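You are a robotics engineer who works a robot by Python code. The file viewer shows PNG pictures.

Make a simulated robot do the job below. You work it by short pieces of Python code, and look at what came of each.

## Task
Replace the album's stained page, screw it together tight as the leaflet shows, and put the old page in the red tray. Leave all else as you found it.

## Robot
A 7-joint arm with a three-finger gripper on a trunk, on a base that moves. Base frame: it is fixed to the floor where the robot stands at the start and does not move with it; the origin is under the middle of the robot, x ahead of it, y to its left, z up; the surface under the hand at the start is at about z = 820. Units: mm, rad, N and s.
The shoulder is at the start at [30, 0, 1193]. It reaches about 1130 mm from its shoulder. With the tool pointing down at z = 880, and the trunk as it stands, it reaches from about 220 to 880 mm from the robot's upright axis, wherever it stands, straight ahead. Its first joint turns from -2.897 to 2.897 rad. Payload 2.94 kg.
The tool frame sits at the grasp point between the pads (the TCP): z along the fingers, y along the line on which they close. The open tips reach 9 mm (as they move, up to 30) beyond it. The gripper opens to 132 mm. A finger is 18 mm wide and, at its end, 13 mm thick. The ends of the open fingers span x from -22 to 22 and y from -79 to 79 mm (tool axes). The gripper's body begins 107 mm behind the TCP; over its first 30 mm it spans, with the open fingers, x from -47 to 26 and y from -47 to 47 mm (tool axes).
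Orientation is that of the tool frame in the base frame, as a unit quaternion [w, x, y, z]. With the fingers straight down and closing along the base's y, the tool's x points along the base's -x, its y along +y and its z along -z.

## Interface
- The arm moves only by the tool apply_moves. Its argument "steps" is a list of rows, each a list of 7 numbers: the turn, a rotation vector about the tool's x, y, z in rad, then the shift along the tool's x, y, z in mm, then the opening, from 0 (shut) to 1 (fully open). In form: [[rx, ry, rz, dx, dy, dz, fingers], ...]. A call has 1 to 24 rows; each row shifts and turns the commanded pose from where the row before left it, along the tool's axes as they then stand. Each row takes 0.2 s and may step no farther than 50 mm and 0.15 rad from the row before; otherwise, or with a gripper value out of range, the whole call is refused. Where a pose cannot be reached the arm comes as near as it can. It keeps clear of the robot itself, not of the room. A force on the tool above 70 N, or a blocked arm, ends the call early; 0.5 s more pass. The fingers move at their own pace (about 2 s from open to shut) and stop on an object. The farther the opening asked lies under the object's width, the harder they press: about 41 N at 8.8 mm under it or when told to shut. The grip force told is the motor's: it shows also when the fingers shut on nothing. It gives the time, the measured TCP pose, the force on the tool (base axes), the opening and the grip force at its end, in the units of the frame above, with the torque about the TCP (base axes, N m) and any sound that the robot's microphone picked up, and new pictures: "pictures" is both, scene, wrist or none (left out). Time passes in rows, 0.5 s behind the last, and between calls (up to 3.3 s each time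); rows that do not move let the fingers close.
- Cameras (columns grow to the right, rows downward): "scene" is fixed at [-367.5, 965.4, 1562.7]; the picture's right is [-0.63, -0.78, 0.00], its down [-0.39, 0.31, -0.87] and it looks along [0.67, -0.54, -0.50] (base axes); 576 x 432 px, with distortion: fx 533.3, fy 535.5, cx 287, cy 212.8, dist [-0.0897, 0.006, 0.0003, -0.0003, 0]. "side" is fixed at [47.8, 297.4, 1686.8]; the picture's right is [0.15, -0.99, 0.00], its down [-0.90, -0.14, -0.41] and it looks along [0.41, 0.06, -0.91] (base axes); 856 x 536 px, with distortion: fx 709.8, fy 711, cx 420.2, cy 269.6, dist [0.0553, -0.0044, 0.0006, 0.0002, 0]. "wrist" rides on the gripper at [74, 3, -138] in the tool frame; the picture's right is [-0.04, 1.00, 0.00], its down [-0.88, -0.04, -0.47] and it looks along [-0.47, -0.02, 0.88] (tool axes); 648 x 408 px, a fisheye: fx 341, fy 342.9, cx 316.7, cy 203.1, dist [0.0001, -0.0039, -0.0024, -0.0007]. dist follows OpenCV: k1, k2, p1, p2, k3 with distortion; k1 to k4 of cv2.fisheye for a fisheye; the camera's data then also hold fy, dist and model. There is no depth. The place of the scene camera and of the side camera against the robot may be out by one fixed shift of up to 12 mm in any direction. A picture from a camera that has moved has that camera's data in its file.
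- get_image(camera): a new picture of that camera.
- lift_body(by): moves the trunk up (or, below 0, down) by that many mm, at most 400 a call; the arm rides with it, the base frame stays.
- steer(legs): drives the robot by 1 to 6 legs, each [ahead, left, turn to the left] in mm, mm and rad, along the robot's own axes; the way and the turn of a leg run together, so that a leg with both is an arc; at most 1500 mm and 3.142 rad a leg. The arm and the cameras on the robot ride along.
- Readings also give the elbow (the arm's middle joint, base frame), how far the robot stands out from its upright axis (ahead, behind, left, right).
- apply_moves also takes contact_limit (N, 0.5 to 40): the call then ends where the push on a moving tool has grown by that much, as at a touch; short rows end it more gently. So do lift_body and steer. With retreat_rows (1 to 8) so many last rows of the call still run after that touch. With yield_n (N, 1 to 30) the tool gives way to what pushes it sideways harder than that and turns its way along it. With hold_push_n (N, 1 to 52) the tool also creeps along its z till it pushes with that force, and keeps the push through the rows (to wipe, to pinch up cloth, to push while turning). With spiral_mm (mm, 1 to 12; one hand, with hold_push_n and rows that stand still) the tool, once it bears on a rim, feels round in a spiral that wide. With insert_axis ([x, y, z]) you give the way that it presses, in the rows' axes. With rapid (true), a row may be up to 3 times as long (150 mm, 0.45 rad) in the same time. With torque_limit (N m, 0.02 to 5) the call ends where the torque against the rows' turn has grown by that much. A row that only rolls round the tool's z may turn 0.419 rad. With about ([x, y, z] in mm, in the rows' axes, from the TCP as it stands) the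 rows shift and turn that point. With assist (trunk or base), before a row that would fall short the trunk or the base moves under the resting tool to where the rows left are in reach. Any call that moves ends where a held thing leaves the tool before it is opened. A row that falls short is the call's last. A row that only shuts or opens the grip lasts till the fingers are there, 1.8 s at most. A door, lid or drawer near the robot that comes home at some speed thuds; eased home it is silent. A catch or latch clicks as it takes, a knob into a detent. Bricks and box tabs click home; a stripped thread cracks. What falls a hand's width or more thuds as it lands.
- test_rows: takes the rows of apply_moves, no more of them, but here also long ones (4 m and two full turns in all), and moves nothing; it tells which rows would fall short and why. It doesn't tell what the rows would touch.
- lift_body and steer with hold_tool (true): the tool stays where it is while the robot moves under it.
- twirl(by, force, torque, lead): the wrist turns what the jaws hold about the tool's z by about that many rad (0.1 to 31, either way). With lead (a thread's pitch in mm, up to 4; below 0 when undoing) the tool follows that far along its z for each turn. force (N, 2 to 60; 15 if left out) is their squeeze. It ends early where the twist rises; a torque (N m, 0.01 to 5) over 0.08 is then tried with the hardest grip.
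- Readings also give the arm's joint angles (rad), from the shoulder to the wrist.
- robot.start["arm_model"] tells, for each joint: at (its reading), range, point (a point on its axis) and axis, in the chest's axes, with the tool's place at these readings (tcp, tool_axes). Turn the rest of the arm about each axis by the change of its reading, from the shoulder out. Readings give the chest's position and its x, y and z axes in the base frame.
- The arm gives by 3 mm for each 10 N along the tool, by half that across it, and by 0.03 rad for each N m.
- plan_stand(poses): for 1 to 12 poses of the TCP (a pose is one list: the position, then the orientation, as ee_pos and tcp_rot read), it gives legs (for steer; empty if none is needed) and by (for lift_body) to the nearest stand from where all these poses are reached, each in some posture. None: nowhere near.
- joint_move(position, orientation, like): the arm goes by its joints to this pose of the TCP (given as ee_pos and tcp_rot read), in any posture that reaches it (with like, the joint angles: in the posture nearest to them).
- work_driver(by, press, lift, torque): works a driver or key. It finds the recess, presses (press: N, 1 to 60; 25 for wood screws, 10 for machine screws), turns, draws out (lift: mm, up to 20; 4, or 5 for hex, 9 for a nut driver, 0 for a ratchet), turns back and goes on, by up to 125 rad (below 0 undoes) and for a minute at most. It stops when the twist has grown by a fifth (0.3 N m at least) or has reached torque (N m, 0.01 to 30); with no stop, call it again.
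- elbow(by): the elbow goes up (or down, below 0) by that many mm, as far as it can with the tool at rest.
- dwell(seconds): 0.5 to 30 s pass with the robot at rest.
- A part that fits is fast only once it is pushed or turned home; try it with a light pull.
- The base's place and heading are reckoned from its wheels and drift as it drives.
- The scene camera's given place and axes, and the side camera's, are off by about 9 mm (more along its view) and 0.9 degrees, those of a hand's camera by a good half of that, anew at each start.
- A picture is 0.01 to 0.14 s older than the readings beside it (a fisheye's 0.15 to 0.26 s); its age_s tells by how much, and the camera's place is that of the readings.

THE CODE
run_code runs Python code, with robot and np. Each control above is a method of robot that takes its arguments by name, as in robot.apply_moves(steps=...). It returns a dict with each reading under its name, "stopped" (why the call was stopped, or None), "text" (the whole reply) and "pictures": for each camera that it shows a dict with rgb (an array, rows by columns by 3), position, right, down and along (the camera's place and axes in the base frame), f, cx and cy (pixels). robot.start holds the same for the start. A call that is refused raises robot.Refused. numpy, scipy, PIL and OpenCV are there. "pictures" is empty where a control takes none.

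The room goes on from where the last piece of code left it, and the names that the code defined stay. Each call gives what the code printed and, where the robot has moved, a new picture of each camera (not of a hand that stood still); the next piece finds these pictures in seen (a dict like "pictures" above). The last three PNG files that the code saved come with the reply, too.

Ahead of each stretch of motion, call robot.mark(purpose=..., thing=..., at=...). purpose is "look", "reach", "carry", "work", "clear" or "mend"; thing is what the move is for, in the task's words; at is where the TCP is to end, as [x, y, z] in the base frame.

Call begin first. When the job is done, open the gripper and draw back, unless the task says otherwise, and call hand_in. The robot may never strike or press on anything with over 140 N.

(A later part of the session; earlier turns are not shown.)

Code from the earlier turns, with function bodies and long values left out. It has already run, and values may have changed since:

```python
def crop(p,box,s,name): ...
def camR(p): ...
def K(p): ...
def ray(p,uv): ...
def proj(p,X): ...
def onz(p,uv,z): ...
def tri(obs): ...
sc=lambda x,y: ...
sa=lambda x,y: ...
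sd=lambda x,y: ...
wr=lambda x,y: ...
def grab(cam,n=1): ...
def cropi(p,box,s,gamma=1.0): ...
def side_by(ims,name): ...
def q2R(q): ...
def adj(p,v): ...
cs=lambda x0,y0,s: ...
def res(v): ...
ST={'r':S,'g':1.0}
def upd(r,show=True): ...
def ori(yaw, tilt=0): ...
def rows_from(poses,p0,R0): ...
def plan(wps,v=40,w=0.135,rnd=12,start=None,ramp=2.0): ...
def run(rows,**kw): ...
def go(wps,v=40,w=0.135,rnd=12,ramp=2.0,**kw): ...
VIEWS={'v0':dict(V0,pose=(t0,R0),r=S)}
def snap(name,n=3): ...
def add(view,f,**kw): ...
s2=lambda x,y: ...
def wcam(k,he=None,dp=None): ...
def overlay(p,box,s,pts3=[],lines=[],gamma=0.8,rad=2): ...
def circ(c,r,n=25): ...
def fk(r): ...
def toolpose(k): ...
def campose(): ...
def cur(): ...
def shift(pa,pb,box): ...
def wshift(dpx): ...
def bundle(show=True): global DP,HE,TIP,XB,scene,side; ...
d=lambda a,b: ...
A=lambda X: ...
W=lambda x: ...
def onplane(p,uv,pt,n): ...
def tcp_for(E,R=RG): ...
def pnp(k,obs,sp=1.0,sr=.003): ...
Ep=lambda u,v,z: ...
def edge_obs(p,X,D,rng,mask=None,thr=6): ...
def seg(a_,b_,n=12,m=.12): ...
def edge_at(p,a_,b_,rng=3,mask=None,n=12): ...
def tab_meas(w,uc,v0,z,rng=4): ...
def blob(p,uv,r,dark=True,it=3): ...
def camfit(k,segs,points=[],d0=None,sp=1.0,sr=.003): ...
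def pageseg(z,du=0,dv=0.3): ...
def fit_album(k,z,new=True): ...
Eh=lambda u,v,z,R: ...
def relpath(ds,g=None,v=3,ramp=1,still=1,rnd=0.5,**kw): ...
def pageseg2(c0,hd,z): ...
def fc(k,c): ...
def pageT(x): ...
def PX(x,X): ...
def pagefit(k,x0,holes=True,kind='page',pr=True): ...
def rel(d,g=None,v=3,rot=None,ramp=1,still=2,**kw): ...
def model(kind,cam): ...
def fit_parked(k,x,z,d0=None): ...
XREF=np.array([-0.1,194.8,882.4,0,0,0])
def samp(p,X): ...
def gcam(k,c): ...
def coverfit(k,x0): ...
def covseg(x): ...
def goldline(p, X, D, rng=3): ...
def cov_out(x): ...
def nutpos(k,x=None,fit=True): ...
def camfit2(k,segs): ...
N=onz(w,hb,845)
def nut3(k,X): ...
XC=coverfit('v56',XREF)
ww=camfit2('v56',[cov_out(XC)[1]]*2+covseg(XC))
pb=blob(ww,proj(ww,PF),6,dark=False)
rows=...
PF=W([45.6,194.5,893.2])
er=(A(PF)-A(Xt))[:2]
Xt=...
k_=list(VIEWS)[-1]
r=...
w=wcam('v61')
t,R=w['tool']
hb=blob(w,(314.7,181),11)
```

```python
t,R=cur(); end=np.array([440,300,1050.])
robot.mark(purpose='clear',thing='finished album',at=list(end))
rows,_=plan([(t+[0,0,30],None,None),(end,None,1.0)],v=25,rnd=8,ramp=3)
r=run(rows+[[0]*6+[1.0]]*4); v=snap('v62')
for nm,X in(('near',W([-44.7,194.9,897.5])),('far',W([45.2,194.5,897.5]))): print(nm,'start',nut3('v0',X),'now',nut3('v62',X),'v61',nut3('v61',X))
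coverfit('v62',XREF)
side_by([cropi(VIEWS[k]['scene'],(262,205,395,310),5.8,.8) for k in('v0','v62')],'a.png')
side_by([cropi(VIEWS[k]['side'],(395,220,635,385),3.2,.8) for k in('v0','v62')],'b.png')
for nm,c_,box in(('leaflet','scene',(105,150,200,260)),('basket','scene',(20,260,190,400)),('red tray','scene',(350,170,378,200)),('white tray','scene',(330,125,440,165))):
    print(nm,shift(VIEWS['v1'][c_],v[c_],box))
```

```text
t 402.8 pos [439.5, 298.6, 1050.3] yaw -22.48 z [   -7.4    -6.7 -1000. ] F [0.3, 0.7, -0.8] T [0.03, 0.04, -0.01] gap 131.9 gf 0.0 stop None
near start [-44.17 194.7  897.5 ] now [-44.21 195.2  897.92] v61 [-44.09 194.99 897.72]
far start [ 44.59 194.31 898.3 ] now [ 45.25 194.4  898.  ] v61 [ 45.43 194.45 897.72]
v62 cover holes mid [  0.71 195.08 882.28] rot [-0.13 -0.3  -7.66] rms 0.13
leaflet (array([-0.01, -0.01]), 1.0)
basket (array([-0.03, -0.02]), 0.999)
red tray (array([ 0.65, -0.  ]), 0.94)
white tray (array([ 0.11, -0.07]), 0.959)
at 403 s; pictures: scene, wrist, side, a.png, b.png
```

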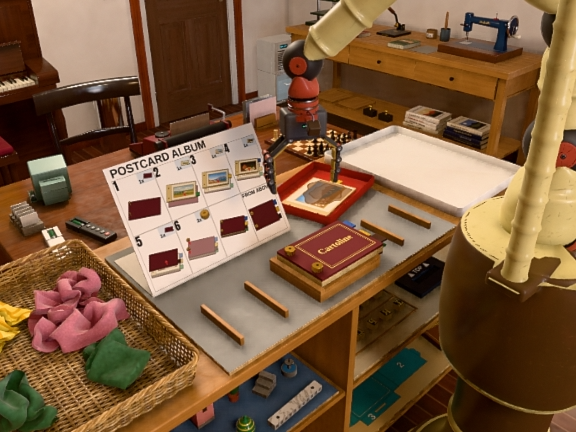

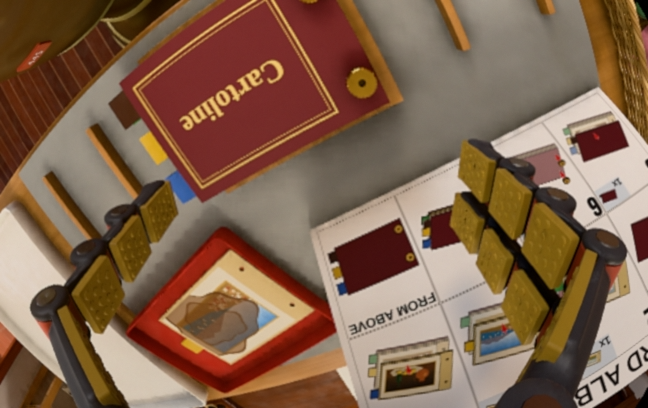

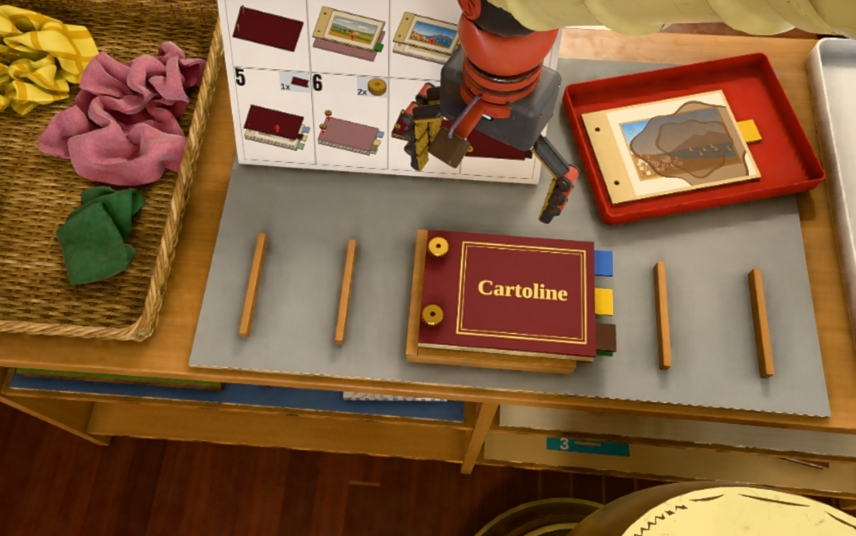

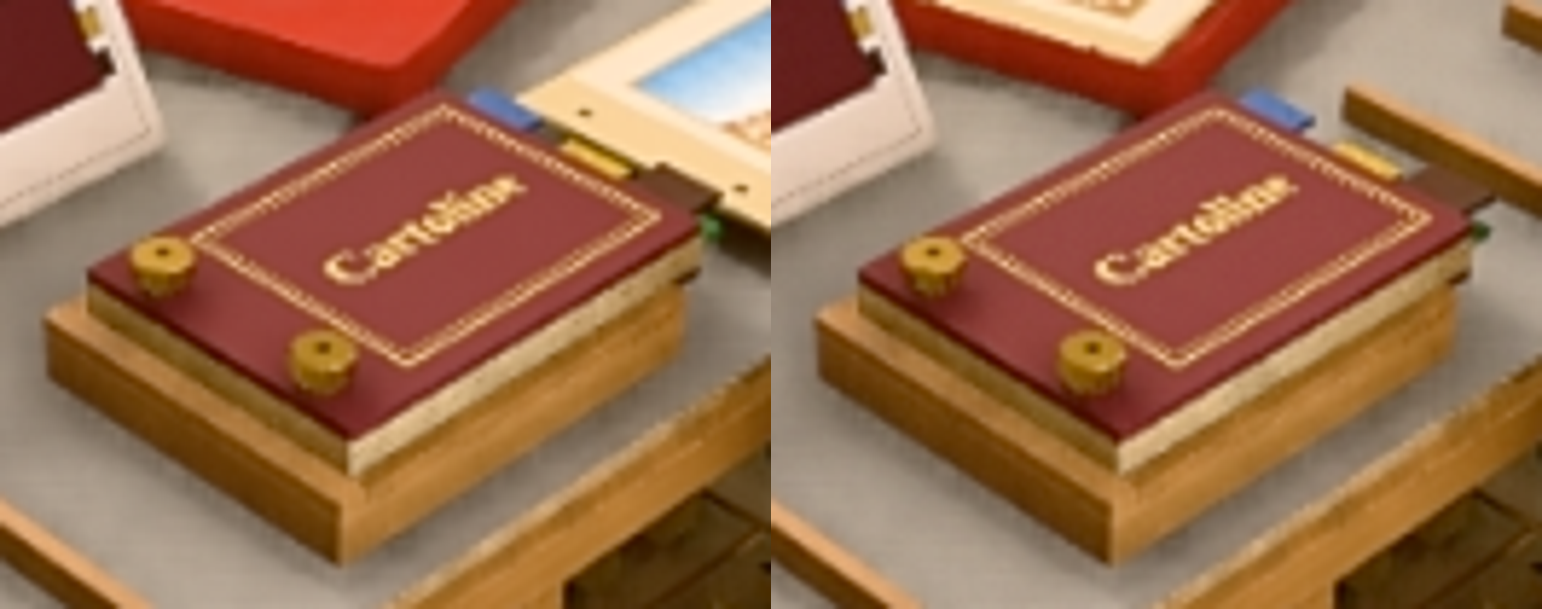

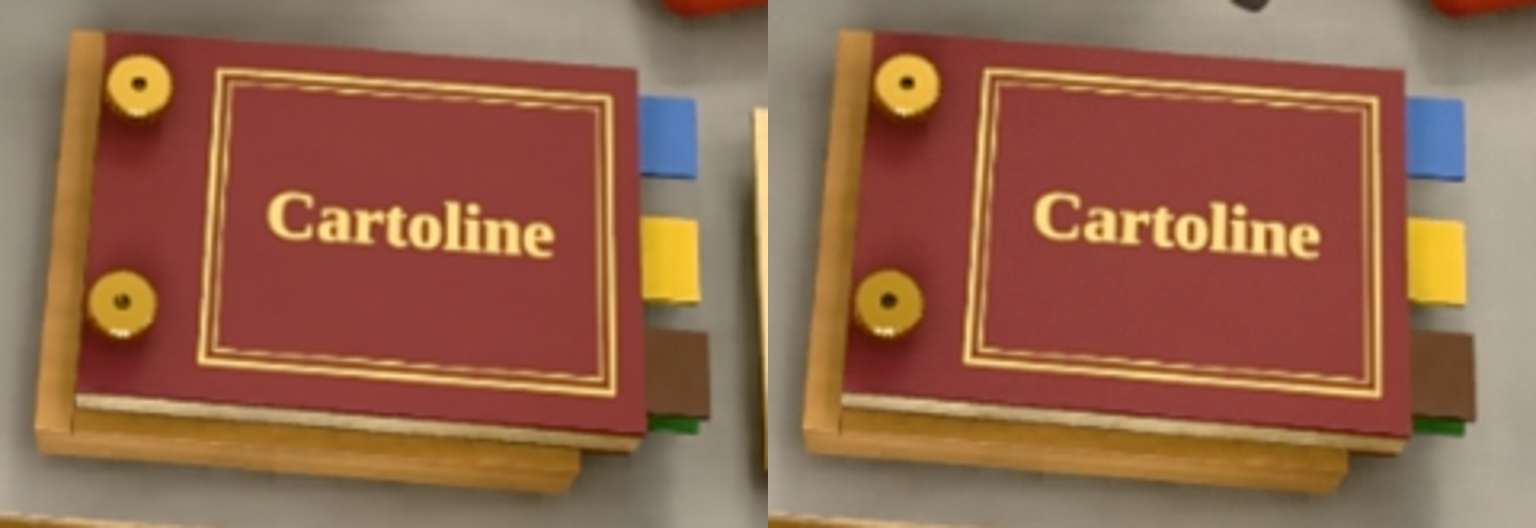

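Request:
hand_in()

```text
Handed in.
```

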